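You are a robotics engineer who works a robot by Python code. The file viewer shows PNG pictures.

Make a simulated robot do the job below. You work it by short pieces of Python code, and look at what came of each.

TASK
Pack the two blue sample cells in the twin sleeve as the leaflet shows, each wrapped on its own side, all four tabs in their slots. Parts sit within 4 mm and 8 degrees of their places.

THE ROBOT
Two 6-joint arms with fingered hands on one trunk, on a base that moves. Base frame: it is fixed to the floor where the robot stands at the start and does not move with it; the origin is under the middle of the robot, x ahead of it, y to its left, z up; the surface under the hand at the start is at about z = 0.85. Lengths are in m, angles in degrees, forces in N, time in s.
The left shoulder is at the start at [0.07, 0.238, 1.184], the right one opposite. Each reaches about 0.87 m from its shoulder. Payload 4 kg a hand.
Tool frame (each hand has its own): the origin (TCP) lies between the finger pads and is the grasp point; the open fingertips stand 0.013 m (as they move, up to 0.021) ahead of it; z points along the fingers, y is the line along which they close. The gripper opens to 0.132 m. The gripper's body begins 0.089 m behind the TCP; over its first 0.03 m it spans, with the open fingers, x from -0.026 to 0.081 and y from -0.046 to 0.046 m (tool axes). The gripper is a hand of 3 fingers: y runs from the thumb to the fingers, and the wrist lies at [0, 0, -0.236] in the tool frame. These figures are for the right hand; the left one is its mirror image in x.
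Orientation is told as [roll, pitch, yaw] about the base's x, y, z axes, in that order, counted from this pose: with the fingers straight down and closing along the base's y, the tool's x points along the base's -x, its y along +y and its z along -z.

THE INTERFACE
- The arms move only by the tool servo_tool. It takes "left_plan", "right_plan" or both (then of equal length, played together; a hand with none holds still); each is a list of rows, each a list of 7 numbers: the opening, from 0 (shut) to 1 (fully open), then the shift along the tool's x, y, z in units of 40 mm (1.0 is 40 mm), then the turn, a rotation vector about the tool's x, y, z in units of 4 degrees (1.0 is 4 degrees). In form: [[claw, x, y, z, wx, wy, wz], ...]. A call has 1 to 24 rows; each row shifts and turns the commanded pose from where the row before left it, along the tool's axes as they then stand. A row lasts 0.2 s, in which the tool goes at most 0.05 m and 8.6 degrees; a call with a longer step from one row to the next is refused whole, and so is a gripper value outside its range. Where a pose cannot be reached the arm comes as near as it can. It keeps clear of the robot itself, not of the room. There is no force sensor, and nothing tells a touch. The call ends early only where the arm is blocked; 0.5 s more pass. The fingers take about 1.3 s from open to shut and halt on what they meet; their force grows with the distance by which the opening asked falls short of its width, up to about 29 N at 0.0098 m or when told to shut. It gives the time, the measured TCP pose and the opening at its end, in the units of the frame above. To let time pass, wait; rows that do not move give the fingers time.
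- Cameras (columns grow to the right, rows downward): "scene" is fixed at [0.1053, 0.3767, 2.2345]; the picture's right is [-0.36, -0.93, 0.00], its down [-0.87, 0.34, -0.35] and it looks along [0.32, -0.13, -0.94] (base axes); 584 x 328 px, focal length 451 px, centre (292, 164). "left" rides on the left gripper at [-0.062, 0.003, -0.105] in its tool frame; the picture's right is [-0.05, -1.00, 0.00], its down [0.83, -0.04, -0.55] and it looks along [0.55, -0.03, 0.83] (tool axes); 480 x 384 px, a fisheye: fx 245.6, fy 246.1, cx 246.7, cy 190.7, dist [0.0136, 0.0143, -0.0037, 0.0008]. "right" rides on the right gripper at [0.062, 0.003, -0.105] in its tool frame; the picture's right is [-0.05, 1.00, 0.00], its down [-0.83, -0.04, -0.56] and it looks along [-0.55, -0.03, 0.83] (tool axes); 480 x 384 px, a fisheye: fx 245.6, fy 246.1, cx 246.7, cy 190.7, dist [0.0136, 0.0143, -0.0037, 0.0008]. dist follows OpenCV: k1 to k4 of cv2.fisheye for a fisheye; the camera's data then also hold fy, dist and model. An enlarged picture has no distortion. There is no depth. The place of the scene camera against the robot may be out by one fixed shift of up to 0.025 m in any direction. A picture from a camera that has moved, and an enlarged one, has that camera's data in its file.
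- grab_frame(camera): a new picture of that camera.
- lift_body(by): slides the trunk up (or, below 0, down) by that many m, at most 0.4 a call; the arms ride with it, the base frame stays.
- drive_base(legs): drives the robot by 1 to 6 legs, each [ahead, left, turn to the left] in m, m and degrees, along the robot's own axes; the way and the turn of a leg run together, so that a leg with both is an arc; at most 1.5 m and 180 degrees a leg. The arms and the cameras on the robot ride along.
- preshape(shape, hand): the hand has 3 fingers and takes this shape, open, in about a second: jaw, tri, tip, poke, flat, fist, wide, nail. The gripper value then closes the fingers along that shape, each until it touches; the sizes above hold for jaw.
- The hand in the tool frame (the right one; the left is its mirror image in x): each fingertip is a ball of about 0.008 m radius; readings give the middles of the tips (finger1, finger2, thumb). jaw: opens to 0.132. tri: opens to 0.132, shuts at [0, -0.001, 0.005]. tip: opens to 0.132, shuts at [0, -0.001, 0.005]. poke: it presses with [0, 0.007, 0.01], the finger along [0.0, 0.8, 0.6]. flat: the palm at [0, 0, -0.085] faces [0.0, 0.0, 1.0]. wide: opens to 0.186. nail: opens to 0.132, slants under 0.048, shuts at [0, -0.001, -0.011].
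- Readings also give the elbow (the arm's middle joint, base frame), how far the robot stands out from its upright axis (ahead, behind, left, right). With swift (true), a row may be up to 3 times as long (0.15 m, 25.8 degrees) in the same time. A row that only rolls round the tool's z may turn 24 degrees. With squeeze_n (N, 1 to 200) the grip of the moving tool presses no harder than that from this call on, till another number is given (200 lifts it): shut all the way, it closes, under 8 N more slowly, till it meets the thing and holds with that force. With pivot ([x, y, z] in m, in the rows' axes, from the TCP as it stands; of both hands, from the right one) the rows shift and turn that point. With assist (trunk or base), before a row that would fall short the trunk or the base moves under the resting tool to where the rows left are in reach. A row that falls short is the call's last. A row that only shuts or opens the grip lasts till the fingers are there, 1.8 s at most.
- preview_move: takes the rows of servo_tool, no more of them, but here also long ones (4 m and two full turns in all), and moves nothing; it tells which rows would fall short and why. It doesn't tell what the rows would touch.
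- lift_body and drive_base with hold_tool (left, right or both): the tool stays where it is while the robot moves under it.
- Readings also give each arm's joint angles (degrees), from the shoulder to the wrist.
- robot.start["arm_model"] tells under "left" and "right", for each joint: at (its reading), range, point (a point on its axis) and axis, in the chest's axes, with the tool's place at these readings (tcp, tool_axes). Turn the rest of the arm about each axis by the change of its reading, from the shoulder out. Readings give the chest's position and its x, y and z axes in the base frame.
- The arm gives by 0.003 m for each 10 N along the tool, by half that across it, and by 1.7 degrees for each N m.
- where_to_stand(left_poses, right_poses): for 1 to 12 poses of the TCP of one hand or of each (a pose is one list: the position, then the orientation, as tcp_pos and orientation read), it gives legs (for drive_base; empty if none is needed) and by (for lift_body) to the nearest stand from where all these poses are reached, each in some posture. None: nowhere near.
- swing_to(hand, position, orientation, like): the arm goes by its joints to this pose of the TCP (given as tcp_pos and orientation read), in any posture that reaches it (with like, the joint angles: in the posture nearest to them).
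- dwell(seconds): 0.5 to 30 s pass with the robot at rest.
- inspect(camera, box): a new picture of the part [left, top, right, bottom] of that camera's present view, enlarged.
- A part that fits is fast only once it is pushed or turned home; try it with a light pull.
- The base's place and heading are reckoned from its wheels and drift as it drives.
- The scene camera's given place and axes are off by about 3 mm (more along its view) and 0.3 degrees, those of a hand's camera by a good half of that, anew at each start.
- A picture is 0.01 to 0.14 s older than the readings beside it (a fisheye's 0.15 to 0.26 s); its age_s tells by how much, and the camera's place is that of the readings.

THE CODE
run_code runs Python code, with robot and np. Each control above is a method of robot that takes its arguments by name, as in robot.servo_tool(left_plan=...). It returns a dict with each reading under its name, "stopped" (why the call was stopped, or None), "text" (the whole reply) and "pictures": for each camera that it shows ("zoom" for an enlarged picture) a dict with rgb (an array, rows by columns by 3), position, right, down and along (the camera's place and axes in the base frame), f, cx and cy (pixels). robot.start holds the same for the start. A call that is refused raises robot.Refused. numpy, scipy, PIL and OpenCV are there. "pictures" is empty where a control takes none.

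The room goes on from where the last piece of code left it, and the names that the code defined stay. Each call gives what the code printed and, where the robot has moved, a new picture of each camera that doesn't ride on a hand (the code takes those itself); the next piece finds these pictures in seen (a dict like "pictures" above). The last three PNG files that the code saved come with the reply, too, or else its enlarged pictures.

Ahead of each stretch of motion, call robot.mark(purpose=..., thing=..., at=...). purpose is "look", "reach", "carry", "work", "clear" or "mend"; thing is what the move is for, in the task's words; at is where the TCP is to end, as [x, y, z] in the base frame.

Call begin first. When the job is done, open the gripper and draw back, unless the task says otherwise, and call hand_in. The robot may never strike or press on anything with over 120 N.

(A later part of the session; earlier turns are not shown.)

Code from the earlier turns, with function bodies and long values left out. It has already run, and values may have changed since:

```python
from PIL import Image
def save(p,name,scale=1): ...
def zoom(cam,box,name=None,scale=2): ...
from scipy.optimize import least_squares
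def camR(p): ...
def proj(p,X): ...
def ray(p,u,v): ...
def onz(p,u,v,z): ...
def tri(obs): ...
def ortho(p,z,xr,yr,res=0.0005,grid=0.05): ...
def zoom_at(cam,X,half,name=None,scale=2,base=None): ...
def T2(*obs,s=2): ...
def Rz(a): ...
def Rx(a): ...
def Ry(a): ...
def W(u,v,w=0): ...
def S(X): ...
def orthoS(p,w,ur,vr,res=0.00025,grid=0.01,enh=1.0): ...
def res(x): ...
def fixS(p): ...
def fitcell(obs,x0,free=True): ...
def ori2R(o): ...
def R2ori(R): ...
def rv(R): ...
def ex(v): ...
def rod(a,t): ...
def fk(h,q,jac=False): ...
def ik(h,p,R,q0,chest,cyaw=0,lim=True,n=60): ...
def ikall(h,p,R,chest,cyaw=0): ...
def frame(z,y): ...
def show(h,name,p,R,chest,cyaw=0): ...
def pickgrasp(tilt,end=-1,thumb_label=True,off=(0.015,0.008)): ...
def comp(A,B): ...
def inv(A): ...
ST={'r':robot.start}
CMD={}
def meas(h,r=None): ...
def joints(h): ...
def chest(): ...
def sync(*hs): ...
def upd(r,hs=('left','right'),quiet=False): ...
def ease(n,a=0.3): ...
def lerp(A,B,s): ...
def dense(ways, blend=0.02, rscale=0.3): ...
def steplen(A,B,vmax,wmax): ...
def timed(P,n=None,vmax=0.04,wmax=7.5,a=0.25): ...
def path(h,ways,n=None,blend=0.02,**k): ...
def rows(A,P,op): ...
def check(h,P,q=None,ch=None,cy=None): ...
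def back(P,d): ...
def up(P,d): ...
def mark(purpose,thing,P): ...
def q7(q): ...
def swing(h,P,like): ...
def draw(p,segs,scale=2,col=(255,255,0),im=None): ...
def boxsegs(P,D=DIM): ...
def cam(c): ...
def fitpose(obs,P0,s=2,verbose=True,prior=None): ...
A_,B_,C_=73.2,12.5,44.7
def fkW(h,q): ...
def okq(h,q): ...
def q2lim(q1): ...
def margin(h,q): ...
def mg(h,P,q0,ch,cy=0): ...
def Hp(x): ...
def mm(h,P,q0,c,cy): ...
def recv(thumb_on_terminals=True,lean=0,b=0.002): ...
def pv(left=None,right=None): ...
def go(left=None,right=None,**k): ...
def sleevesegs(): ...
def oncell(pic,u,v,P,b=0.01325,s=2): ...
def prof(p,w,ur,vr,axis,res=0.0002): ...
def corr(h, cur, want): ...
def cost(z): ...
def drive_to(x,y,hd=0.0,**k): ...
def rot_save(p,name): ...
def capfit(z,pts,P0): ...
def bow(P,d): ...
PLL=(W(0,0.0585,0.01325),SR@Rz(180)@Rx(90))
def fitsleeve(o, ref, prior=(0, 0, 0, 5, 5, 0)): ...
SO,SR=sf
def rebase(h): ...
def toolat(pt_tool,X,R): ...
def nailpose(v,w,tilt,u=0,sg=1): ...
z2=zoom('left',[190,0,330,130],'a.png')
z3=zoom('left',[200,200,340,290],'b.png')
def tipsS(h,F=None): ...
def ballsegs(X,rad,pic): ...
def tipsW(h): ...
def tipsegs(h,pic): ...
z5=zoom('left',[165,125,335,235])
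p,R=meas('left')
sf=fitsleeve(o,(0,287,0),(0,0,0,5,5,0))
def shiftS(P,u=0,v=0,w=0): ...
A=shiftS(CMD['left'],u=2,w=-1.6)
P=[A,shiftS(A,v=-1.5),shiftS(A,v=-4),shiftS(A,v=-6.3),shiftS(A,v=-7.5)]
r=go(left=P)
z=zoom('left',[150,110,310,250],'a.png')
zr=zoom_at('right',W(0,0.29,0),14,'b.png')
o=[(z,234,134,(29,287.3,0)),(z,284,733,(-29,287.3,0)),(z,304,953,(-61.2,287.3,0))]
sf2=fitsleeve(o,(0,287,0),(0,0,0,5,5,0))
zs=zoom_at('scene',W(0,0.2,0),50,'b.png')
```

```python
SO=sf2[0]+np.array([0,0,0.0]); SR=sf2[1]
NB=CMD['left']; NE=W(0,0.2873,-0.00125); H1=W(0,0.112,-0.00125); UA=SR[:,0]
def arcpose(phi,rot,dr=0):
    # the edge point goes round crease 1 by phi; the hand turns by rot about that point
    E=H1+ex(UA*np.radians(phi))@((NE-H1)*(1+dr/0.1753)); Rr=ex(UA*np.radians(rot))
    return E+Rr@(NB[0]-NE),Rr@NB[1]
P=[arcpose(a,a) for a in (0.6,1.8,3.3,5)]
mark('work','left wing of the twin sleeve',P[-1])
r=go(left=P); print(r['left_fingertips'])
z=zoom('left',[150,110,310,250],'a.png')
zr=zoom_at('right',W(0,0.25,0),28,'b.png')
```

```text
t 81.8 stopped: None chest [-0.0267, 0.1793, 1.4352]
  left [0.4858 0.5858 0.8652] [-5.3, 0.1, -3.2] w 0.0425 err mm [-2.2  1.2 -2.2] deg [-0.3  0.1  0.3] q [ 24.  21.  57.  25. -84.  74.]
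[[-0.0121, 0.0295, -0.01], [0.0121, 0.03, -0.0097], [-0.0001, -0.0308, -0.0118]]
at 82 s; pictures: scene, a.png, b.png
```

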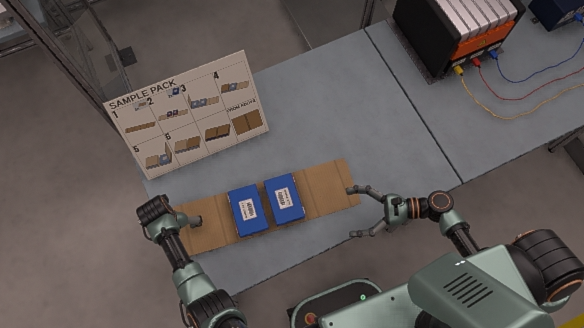

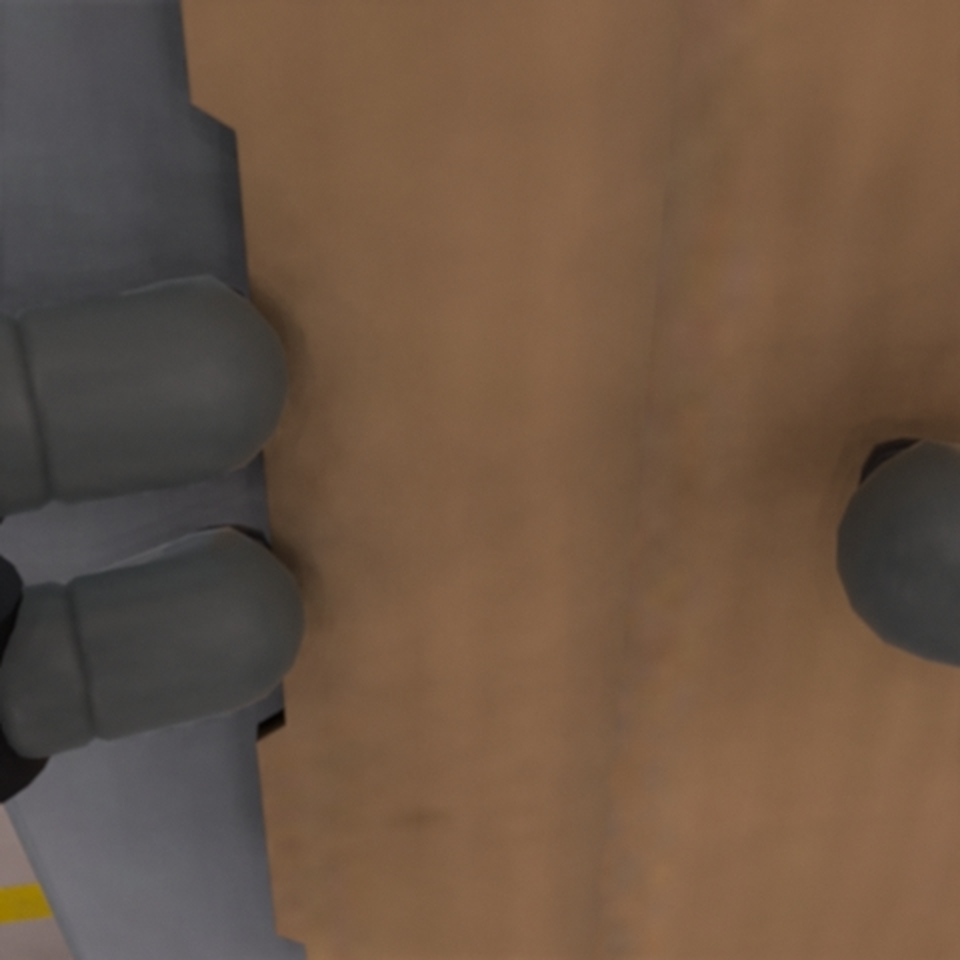

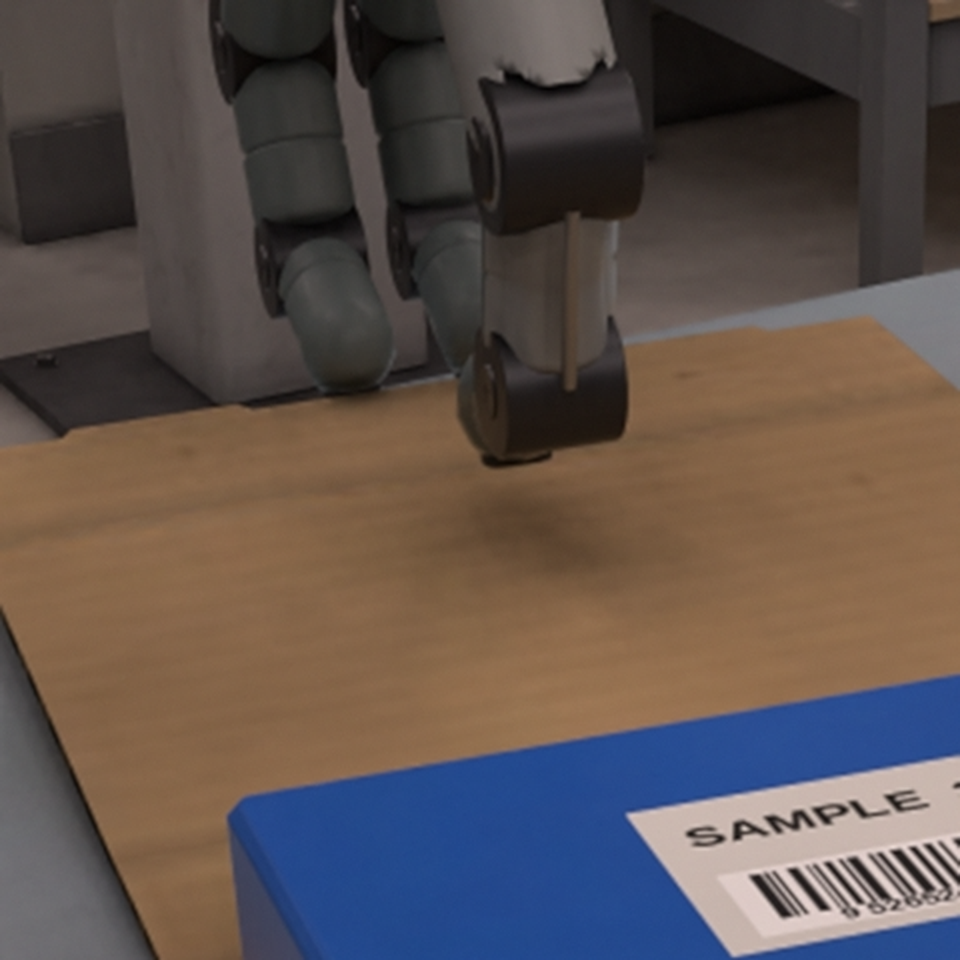

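```python
LEN=(0.0355,0.1057,0.0341)
def chain(th,sg=1):
    # points (v,w) of crease 1,2,3, flap end, tab tip, on the board's middle plane
    p=np.array([0.112,-0.00125]); out=[p]; a=0
    for t,L in zip(th,LEN):
        a+=np.radians(t); d=np.array([np.cos(a),np.sin(a)]); p=p+L*d; out.append(p)
    out.append(p+0.003*d); return np.array(out)*np.array([sg,1])
def wingsegs(th,sg=1):
    c_=chain(th,sg); hw=[.0823,.0823,.0823,.0793]; s=[]
    for i in range(4):
        s.append((W(-hw[i],*c_[i]),W(hw[i],*c_[i])))
        if i<3: s+=[(W(k*hw[i],*c_[i]),W(k*hw[i+1],*c_[i+1])) for k in (1,-1)]
    for k in (1,-1):
        q=[W(k*.029,*c_[3]),W(k*.031,*c_[4]),W(k*.0595,*c_[4]),W(k*.0612,*c_[3])]; s+=list(zip(q[:-1],q[1:]))
    return s
def views(th,sg=1,names=('a.png','b.png','c.png'),cams=('left','right','scene'),half=(None,55,60),ctr=None):
    out=[]
    ctr=W(0,*chain(th,sg)[:4].mean(0)) if ctr is None else ctr
    for c_,n_,h_ in zip(cams,names,half):
        p=cam(c_) if h_ is None else zoom_at(c_,ctr,h_)
        if c_=='scene': p=fixS(p)
        Image.fromarray(draw(p,wingsegs(th,sg))).save(n_); out.append(p)
    return out
P=[arcpose(5+23*s,5+21*s,-0.0012*s) for s in ease(8)]
if pv(left=P):
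    mark('work','left wing of the twin sleeve',P[-1])
    r=go(left=P); print(r['left_fingertips'])
    V=views((27,0,0))
```

```text
left every row is in reach
t 83.7 stopped: None chest [-0.0266, 0.1798, 1.4352]
  left [0.4854 0.5666 0.922 ] [15.9, -0.2, -3.2] w 0.0436 err mm [-1.4  1.  -1.8] deg [-0.1 -0.   0.3] q [ 18.  12.  78.  -5. -94.  83.]
[[-0.0124, 0.03, -0.0103], [0.0118, 0.0299, -0.0108], [-0.0001, -0.0308, -0.0118]]
at 84 s; pictures: scene, a.png, b.png, c.png
```

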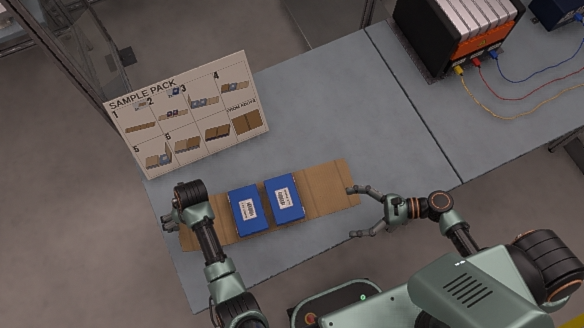

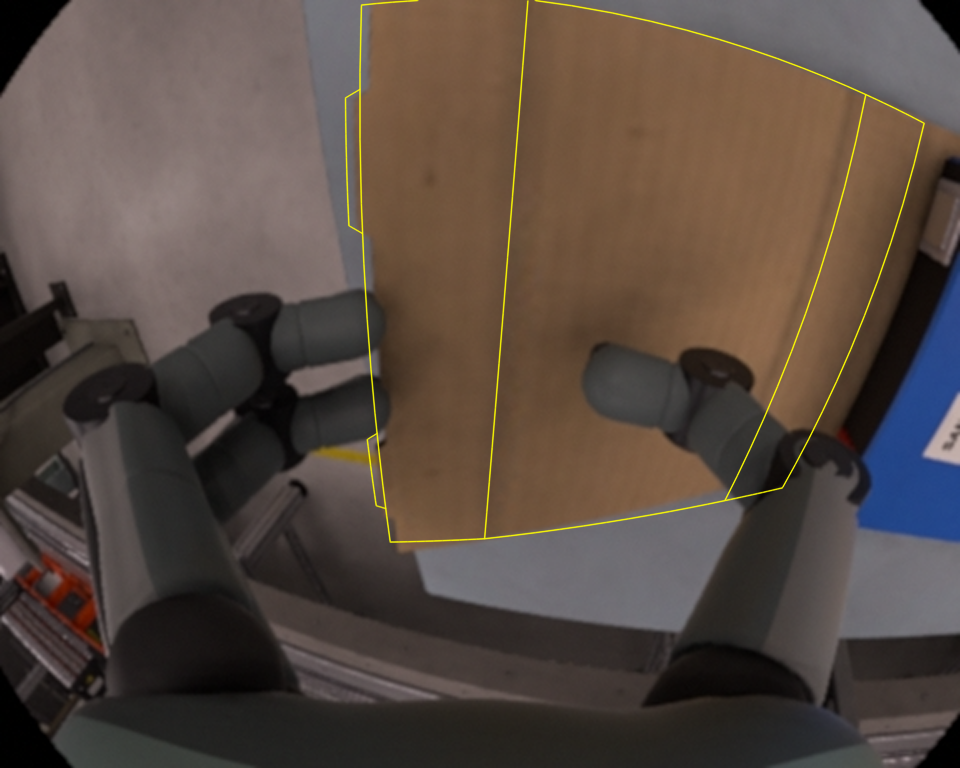

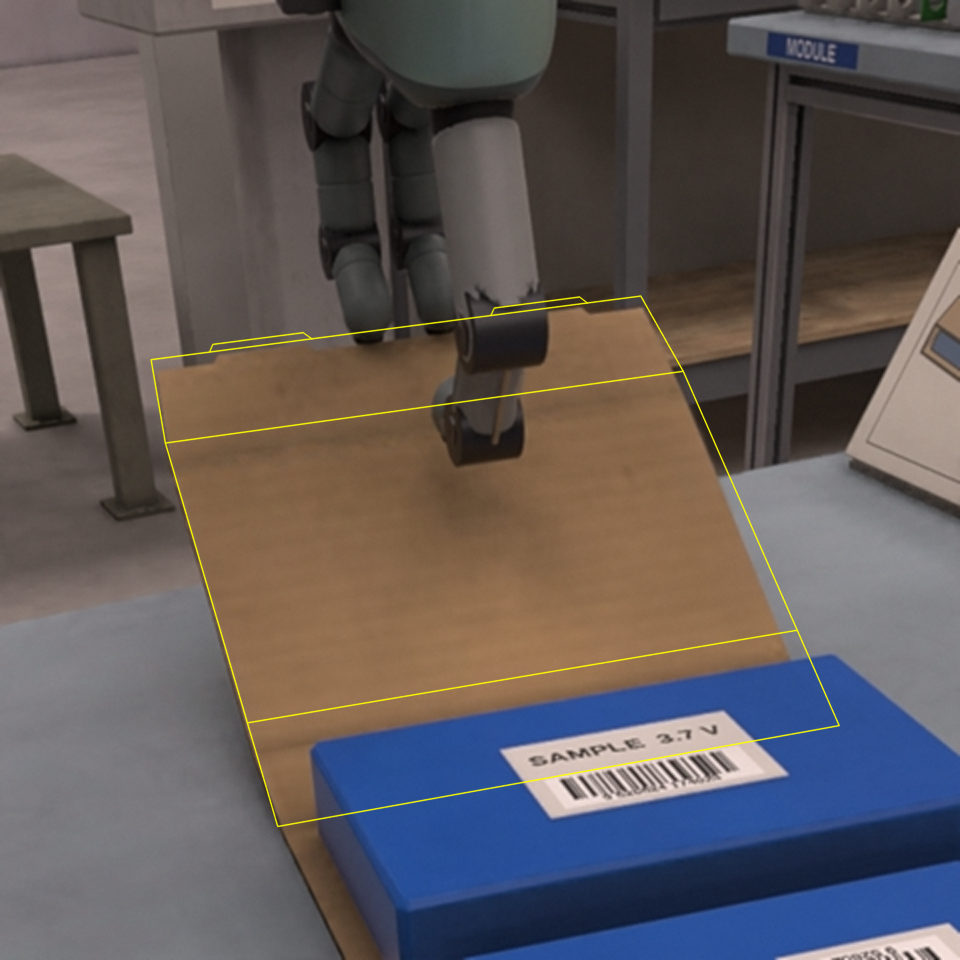

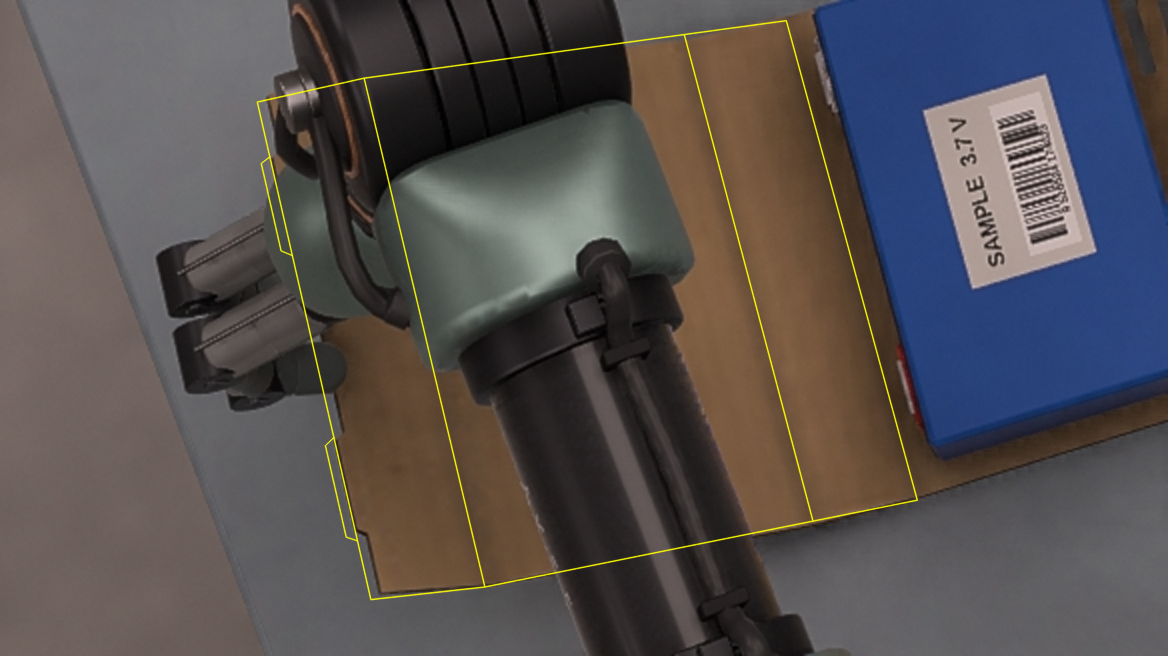

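```python
za=zoom('left',[175,140,220,215],'a.png')
zb=zoom_at('right',tipsW('left')[1],8,'b.png')
zc=zoom_at('right',W(-0.082,0.16,0.02),25,'c.png')
```

```text
at 84 s; pictures: a.png, b.png, c.png
```

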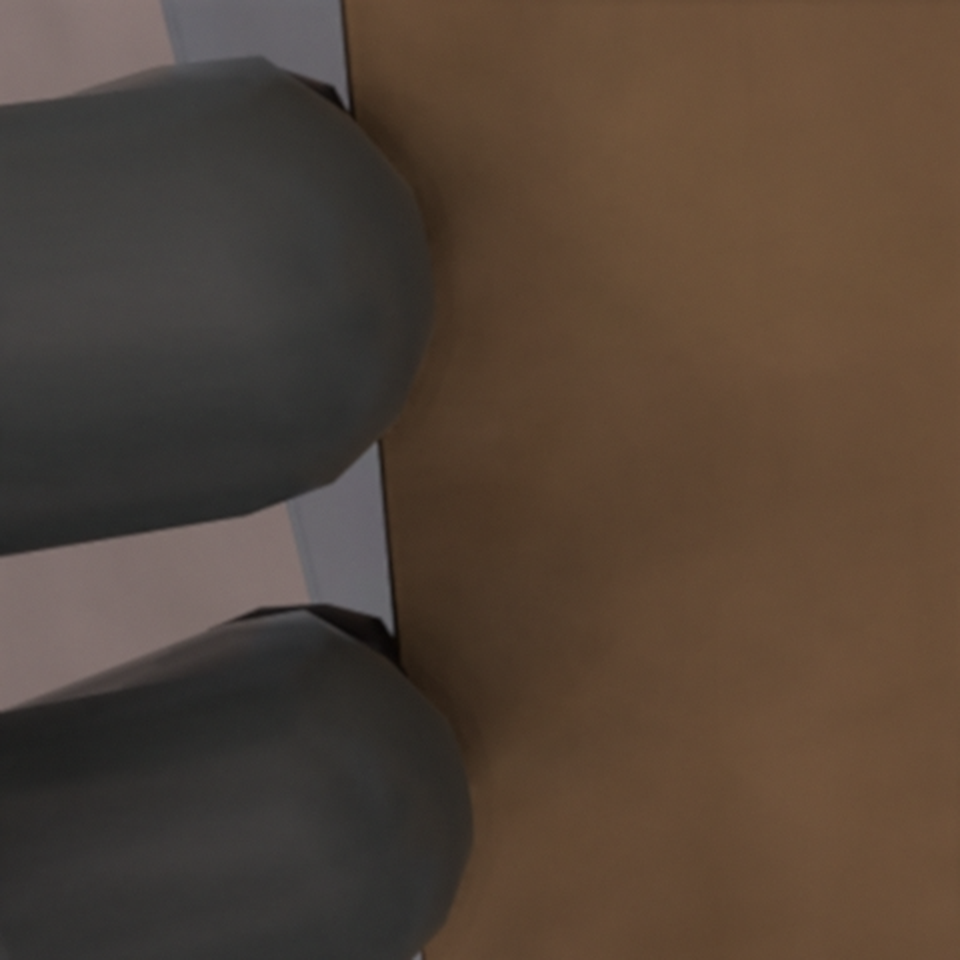

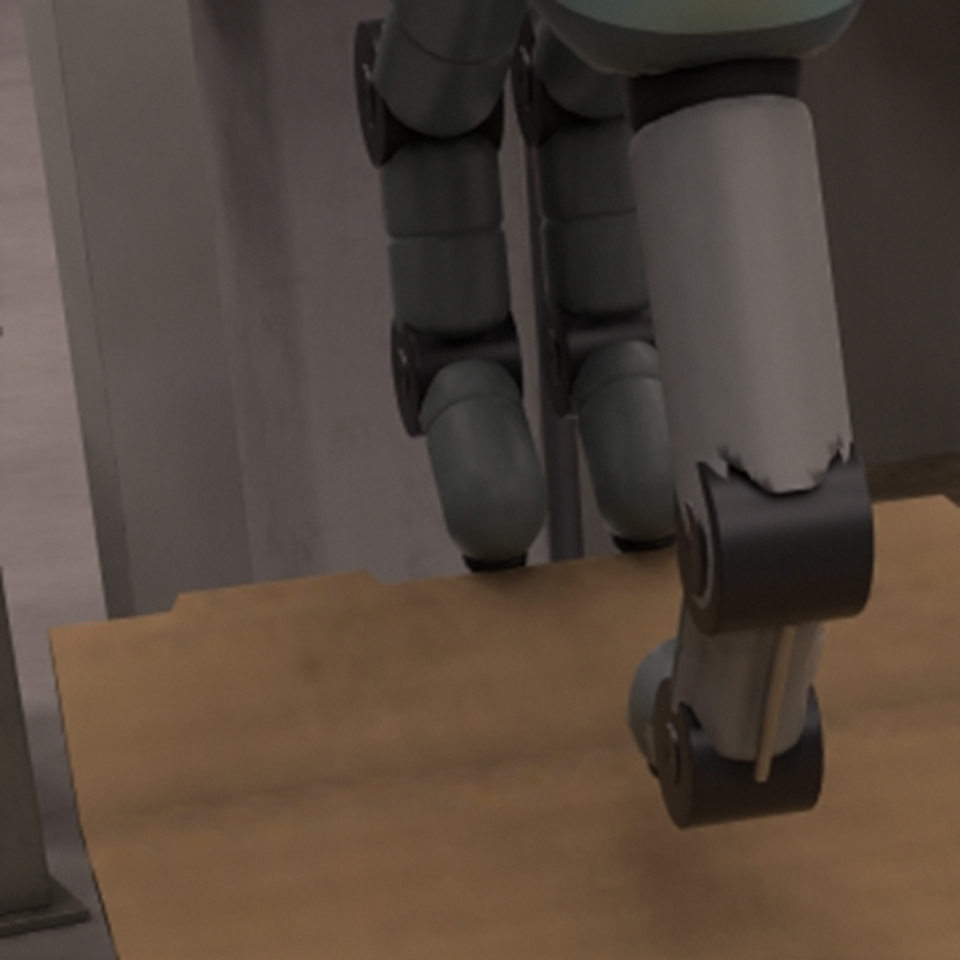

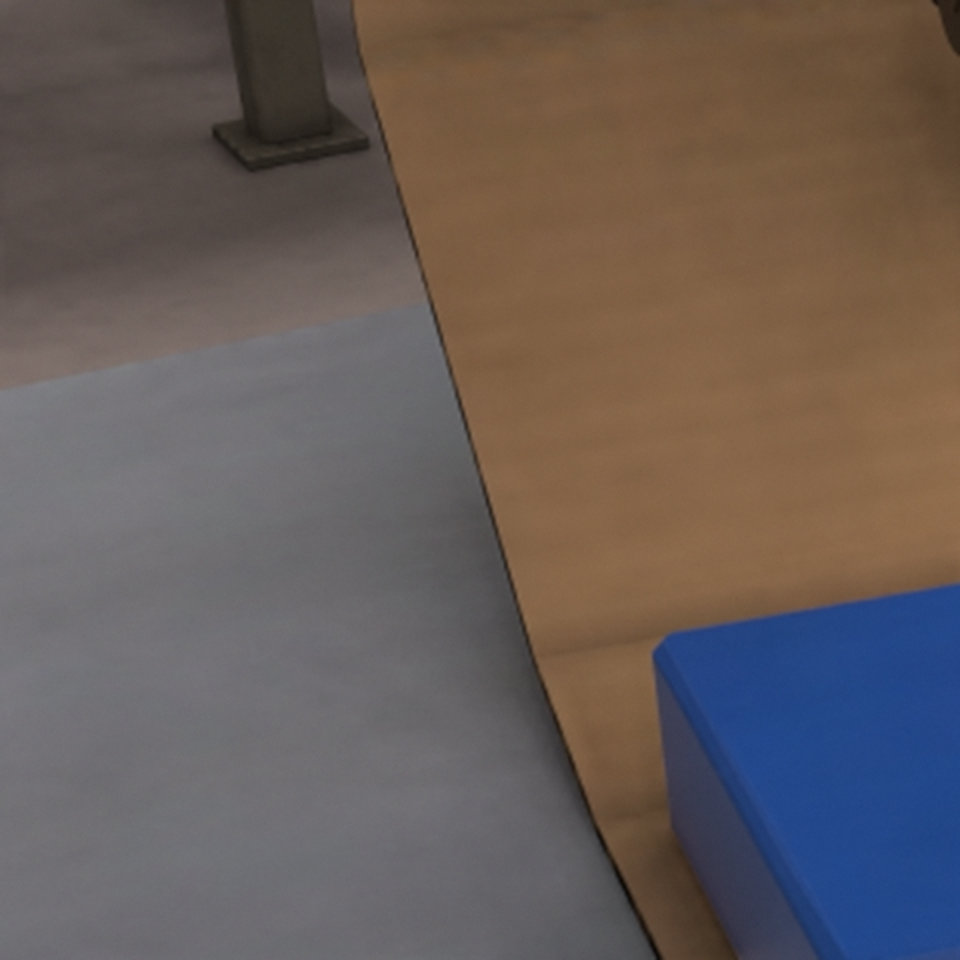

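```python
def cpt(th,i,u,sg=1,side=0.00125):
    # point of crease i (0..2), flap end (3) or tab tip (4) at width u; side>0: inner face
    c_=chain(th,1); a=np.radians(np.cumsum(th))[min(max(i-1,0),2)] if i>0 else 0
    p=c_[i]+side*np.array([-np.sin(a),np.cos(a)]); return W(u,sg*p[0],p[1])
def fitwing(obs,th0,sg=1,fixed=(),free_cam=True,s=2,lam=0.25):
    # obs: (picture, px, py, index, u[, side]); fixed: (picture, px, py, world point). Each camera may shift a little.
    keys=sorted({tuple(np.round(o[0]['position'],3)) for o in list(obs)+list(fixed)})
    def res(x):
        out=[]
        def add(p,u,v,X):
            k=keys.index(tuple(np.round(p['position'],3))); out.extend(np.cross(ray(p,u/s,v/s),X-p['position']-x[3+3*k:6+3*k]/1000)*1000)
        for o in obs: add(o[0],o[1],o[2],cpt(x[:3],o[3],o[4],sg,*(o[5:6])))
        for o in fixed: add(*o)
        return np.r_[out,x[3:]*lam,(x[:3]-th0)*0.005]
    so=least_squares(res,np.r_[th0,np.zeros(3*len(keys))]); n=len(obs)+len(fixed)
    print('angles',np.round(so.x[:3],1),'abs',np.round(np.cumsum(so.x[:3]),1),'cam',np.round(so.x[3:],1),'res',np.round(np.linalg.norm(so.fun[:3*n].reshape(-1,3),axis=1),1))
    print('chain mm',np.round(chain(so.x[:3],sg)*1000,1).tolist())
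    return so.x[:3]
obs=[(zc,598,826,0,-.0823),(zc,539,657,1,-.0823),(zc,361,57,2,-.0823),(zb,51,629,3,-.0793),(V[1],643,308,3,.0793),(V[2],379,591,3,-.0793),(V[2],917,497,0,-.0823)]
fx=[(zc,658,642,PLL[0]+PLL[1]@np.array([A_,B_,C_])/1000)]
th=fitwing(obs,np.array([21,8,2.]),fixed=fx)
```

```text
angles [12.  17.1  6.2] abs [12.  29.1 35.3] cam [-1.2  0.5  0.2 -1.1 -0.4  2.9] res [1.  0.6 0.4 0.2 0.7 0.6 0.6 0.8]
chain mm [[112.0, -1.2], [146.7, 6.1], [239.1, 57.4], [267.0, 77.1], [269.4, 78.9]]
at 84 s; pictures: none, as the robot has not moved
```

```python
from scipy.optimize import fsolve
MS=np.array(LEN)*0.1646*0.5*9.81
def equil(phi,Lc,Mfun,x0=None):
    def f(x):
        th=x[:3]; F=x[3:]; c_=chain(th); e=c_[3]; out=[]
        for i in range(3):
            r_=e-c_[i]; M=r_[0]*F[1]-r_[1]*F[0]
            for j in range(i,3): M-=MS[j]*((c_[j][0]+c_[j+1][0])/2-c_[i][0])
            out.append((M-Mfun(th[i]))*100)
        t=c_[0]+Lc*np.array([np.cos(np.radians(phi)),np.sin(np.radians(phi))])
        return out+list((e-t)*1000)
    x=fsolve(f,x0 if x0 is not None else [phi*0.5,phi*0.55,phi*0.2,-2,-1]); F=x[3:]; a=np.radians(x[:3].sum()); d=np.array([np.cos(a),np.sin(a)])
    Fn=-F@d; Ft=F@np.array([-d[1],d[0]]); return x[:3],Fn,np.degrees(np.arctan2(Ft,Fn))
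c_=chain(th); e=c_[3]-c_[0]; print('now',np.degrees(np.arctan2(e[1],e[0])),np.linalg.norm(e))
for name,Mf in (('elastic',lambda t:0.003*t),('yield20',lambda t:0.003*min(t,20)+0.0003*max(0,t-20))):
    for phi in (27,40,50,60,70):
        print(name,phi,[ (round(Lc*1000,1),np.round(t).astype(int).tolist(),round(Fn,1),round(dv)) for Lc in (0.1735,0.172,0.170,0.168,0.165) for t,Fn,dv in [equil(phi,Lc,Mf)]])
```

```text
now 26.830600271924308 0.1736637265951345
elastic 27 [(173.5, [12, 18, 7], np.float64(2.3), 16), (172.0, [7, 22, 13], np.float64(3.6), 18), (170.0, [3, 25, 20], np.float64(4.2), 22), (168.0, [0, 28, 25], np.float64(4.4), 27), (165.0, [-3, 30, 33], np.float64(4.5), 33)]
elastic 40 [(173.5, [24, 19, 5], np.float64(-0.4), 135), (172.0, [19, 24, 9], np.float64(1.8), 23), (170.0, [14, 29, 14], np.float64(3.0), 23), (168.0, [10, 32, 19], np.float64(3.6), 25), (165.0, [6, 36, 26], np.float64(4.0), 31)]
elastic 50 [(173.5, [34, 19, 4], np.float64(-2.7), 173), (172.0, [28, 25, 7], np.float64(0.3), 65), (170.0, [23, 31, 11], np.float64(1.9), 27), (168.0, [19, 35, 16], np.float64(2.7), 27), (165.0, [14, 39, 22], np.float64(3.4), 30)]
elastic 60 [(173.5, [44, 20, 3], np.float64(-5.0), 177), (172.0, [38, 26, 5], np.float64(-1.4), 160), (170.0, [33, 32, 9], np.float64(0.7), 49), (168.0, [28, 37, 13], np.float64(1.8), 32), (165.0, [23, 42, 18], np.float64(2.7), 31)]
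elastic 70 [(173.5, [54, 20, 2], np.float64(-7.3), 178), (172.0, [48, 26, 5], np.float64(-3.1), 173), (170.0, [42, 33, 8], np.float64(-0.6), 132), (168.0, [38, 38, 11], np.float64(0.7), 52), (165.0, [32, 44, 15], np.float64(1.9), 36)]
yield20 27 [(173.5, [12, 18, 7], np.float64(2.3), 16), (172.0, [6, 23, 11], np.float64(3.3), 16), (170.0, [0, 30, 12], np.float64(3.6), 17), (168.0, [-5, 36, 14], np.float64(3.8), 18), (165.0, [-8, 37, 25], np.float64(3.6), 27)]
yield20 40 [(173.5, [24, 19, 5], np.float64(0.4), 50), (172.0, [18, 26, 6], np.float64(1.1), 29), (170.0, [12, 33, 8], np.float64(1.8), 21), (168.0, [7, 39, 9], np.float64(2.2), 19), (165.0, [1, 46, 10], np.float64(2.7), 18)]
yield20 50 [(173.5, [34, 19, 5], np.float64(0.2), 67), (172.0, [28, 26, 6], np.float64(0.6), 41), (170.0, [22, 33, 6], np.float64(0.6), 41), (168.0, [17, 39, 7], np.float64(1.0), 31), (165.0, [10, 47, 8], np.float64(1.6), 23)]
yield20 60 [(173.5, [44, 19, 5], np.float64(-0.0), 91), (172.0, [38, 26, 6], np.float64(0.4), 50), (170.0, [32, 33, 6], np.float64(0.5), 47), (168.0, [27, 40, 6], np.float64(0.5), 46), (165.0, [20, 48, 6], np.float64(0.5), 46)]
yield20 70 [(173.5, [54, 19, 5], np.float64(-0.2), 116), (172.0, [48, 26, 5], np.float64(0.3), 61), (170.0, [42, 34, 6], np.float64(0.4), 55), (168.0, [37, 40, 6], np.float64(0.4), 52), (165.0, [30, 48, 6], np.float64(0.4), 51)]
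at 84 s; pictures: none, as the robot has not moved
```

```python
def drf(phi): return -np.interp(phi,[5,28,41,51,61],[0,0.0012,0.0037,0.0064,0.009])
P=[arcpose(28+24*s,26+23*s,drf(28+24*s)) for s in ease(9)]; check('left',P)
if pv(left=P):
    mark('work','left wing of the twin sleeve',P[-1])
    r=go(left=P); print(r['left_fingertips'])
    V=views((20,35,14))
```

```text
left n 9 min margin 2 at 8 [ 16.  -6.  81. -45. -94.  83.] end [ 16.  -6.  81. -45. -94.  83.] max dq 6.0 err 0.0000
left every row is in reach
t 86.0 stopped: None chest [-0.0275, 0.1775, 1.4356]
  left [0.4827 0.5205 0.9641] [38.9, -0.1, -3.4] w 0.0422 err mm [-1.1 -1.4 -1.5] deg [-0.1  0.2  0.2] q [ 16.  -6.  82. -45. -94.  83.]
[[-0.0124, 0.03, -0.0103], [0.0118, 0.0299, -0.0108], [-0.0001, -0.0308, -0.0118]]
at 86 s; pictures: scene, a.png, b.png, c.png
```

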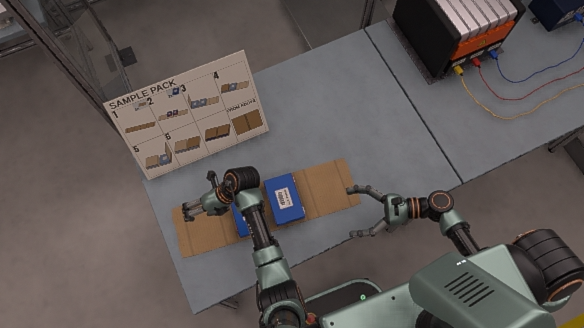

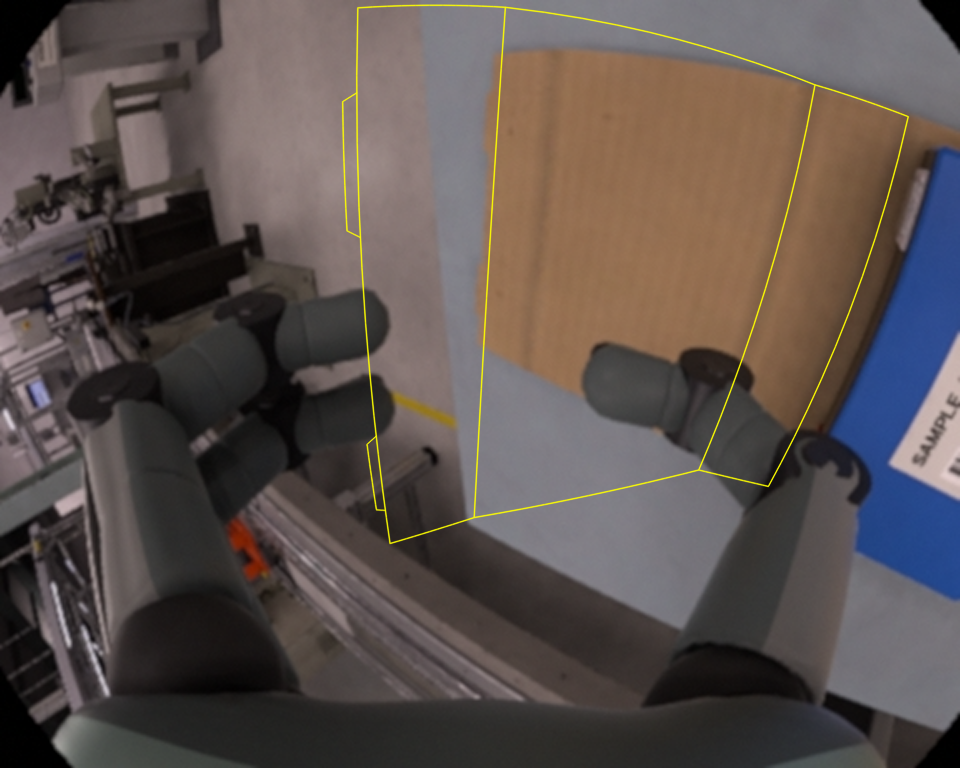

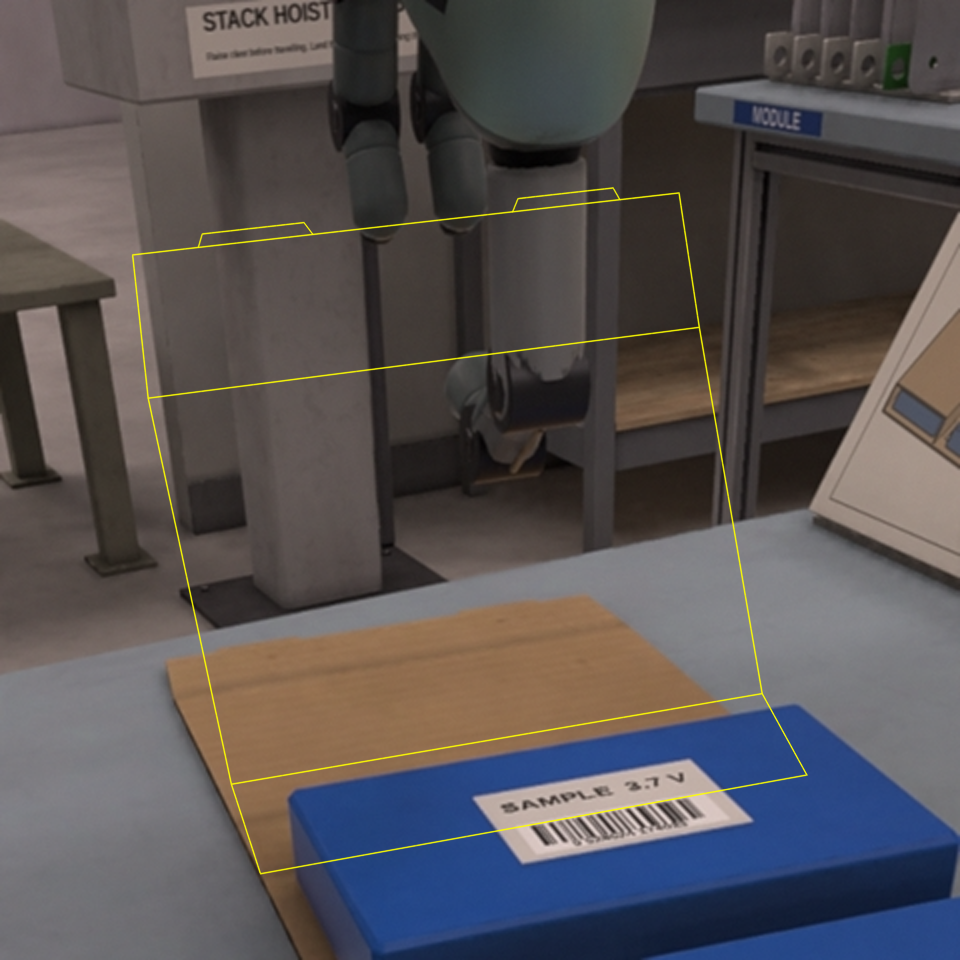

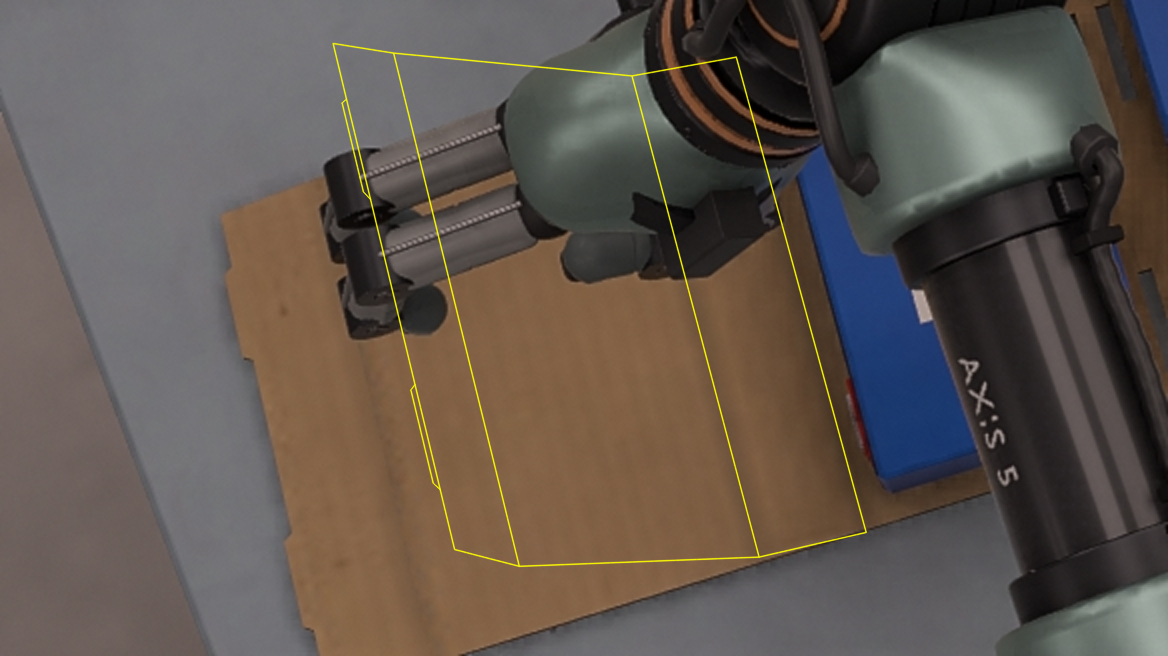

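```python
zr=zoom_at('right',W(0,0.24,0),30); Image.fromarray(draw(zr,wingsegs((0,0,0)))).save('a.png')
zl=zoom('left',[225,10,345,200]); Image.fromarray(draw(zl,wingsegs((0,0,0)))).save('b.png')
zs=fixS(zoom_at('scene',W(-0.02,0.2,0),50)); Image.fromarray(draw(zs,wingsegs((0,0,0)))).save('c.png')
```

```text
at 86 s; pictures: a.png, b.png, c.png
```

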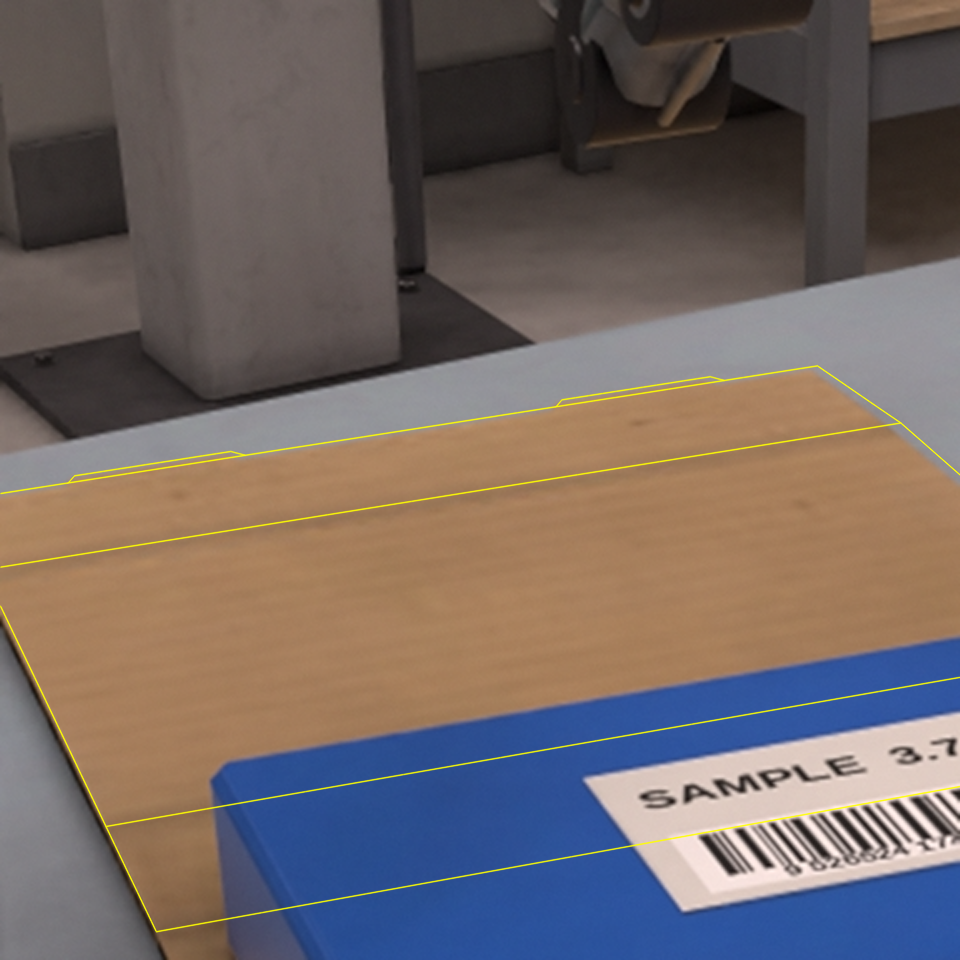

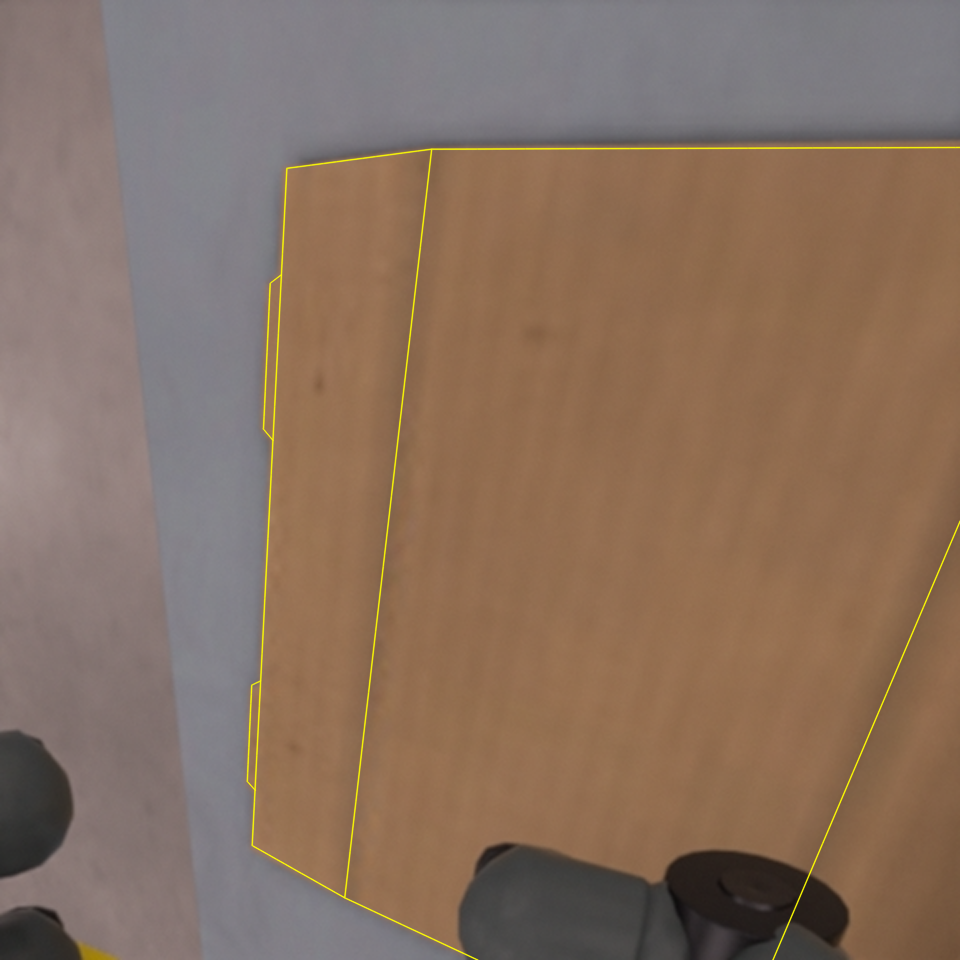

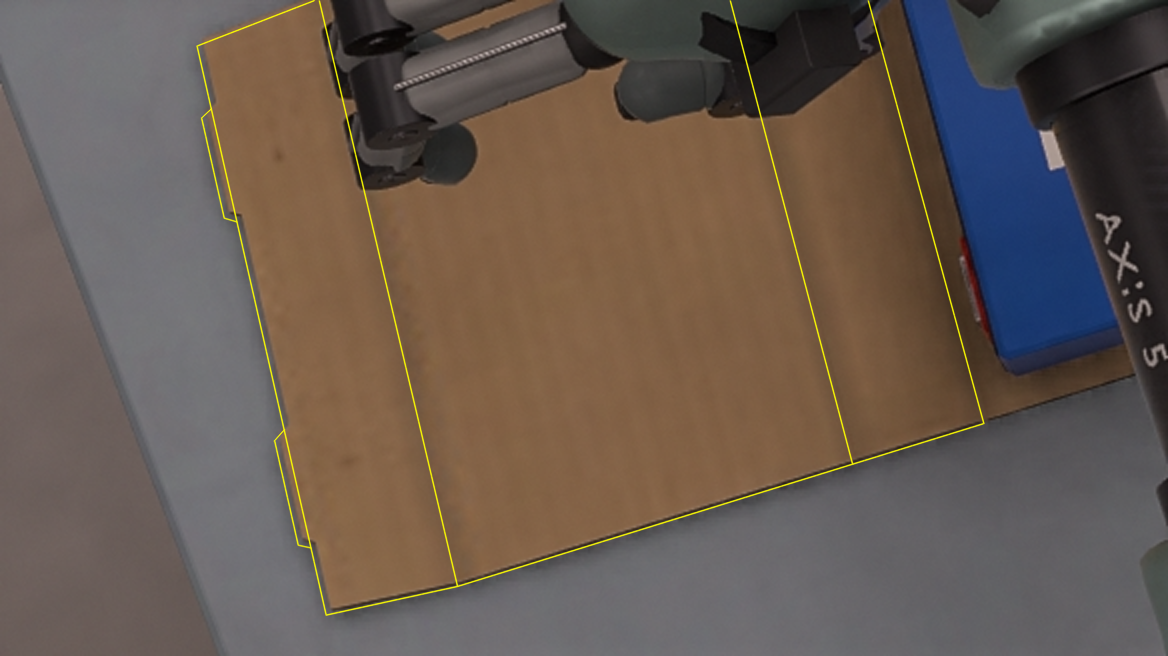

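```python
ZT=SO[2]-0.0025; print(SO,ZT,np.degrees(rv(SR)))
sc_=fixS(cam('scene')); pr=cam('right'); pl=cam('left')
zs=fixS(zoom('scene',[170,170,470,328]))
a=ortho(zs,ZT,(0.18,0.42),(-0.1,0.7),0.0006,0.02); b=ortho(pr,ZT,(0.18,0.42),(-0.1,0.7),0.0006,0.02); c_=ortho(pl,ZT,(0.18,0.42),(-0.1,0.7),0.0006,0.02)
Image.fromarray(np.vstack([a,b,c_])).save('a.png')
save(pr,'b.png',2)
for name,(u,v) in dict(line1=(172,355),line2=(155,660),leg1=(122,403),leg2=(153,290),plate=(268,280)).items(): print(name,onz(pr,u/2,v/2,0.0))
```

```text
[0.4693 0.3266 0.8534] 0.8509279956845885 [ 0.0024  0.0118 -3.866 ]
line1 [-0.563   1.8525  0.    ]
line2 [-0.4636  0.5195  0.    ]
leg1 [-0.7656  1.6167  0.    ]
leg2 [-0.8468  2.621   0.    ]
plate [-0.1161  2.2822  0.    ]
at 86 s; pictures: a.png, b.png
```

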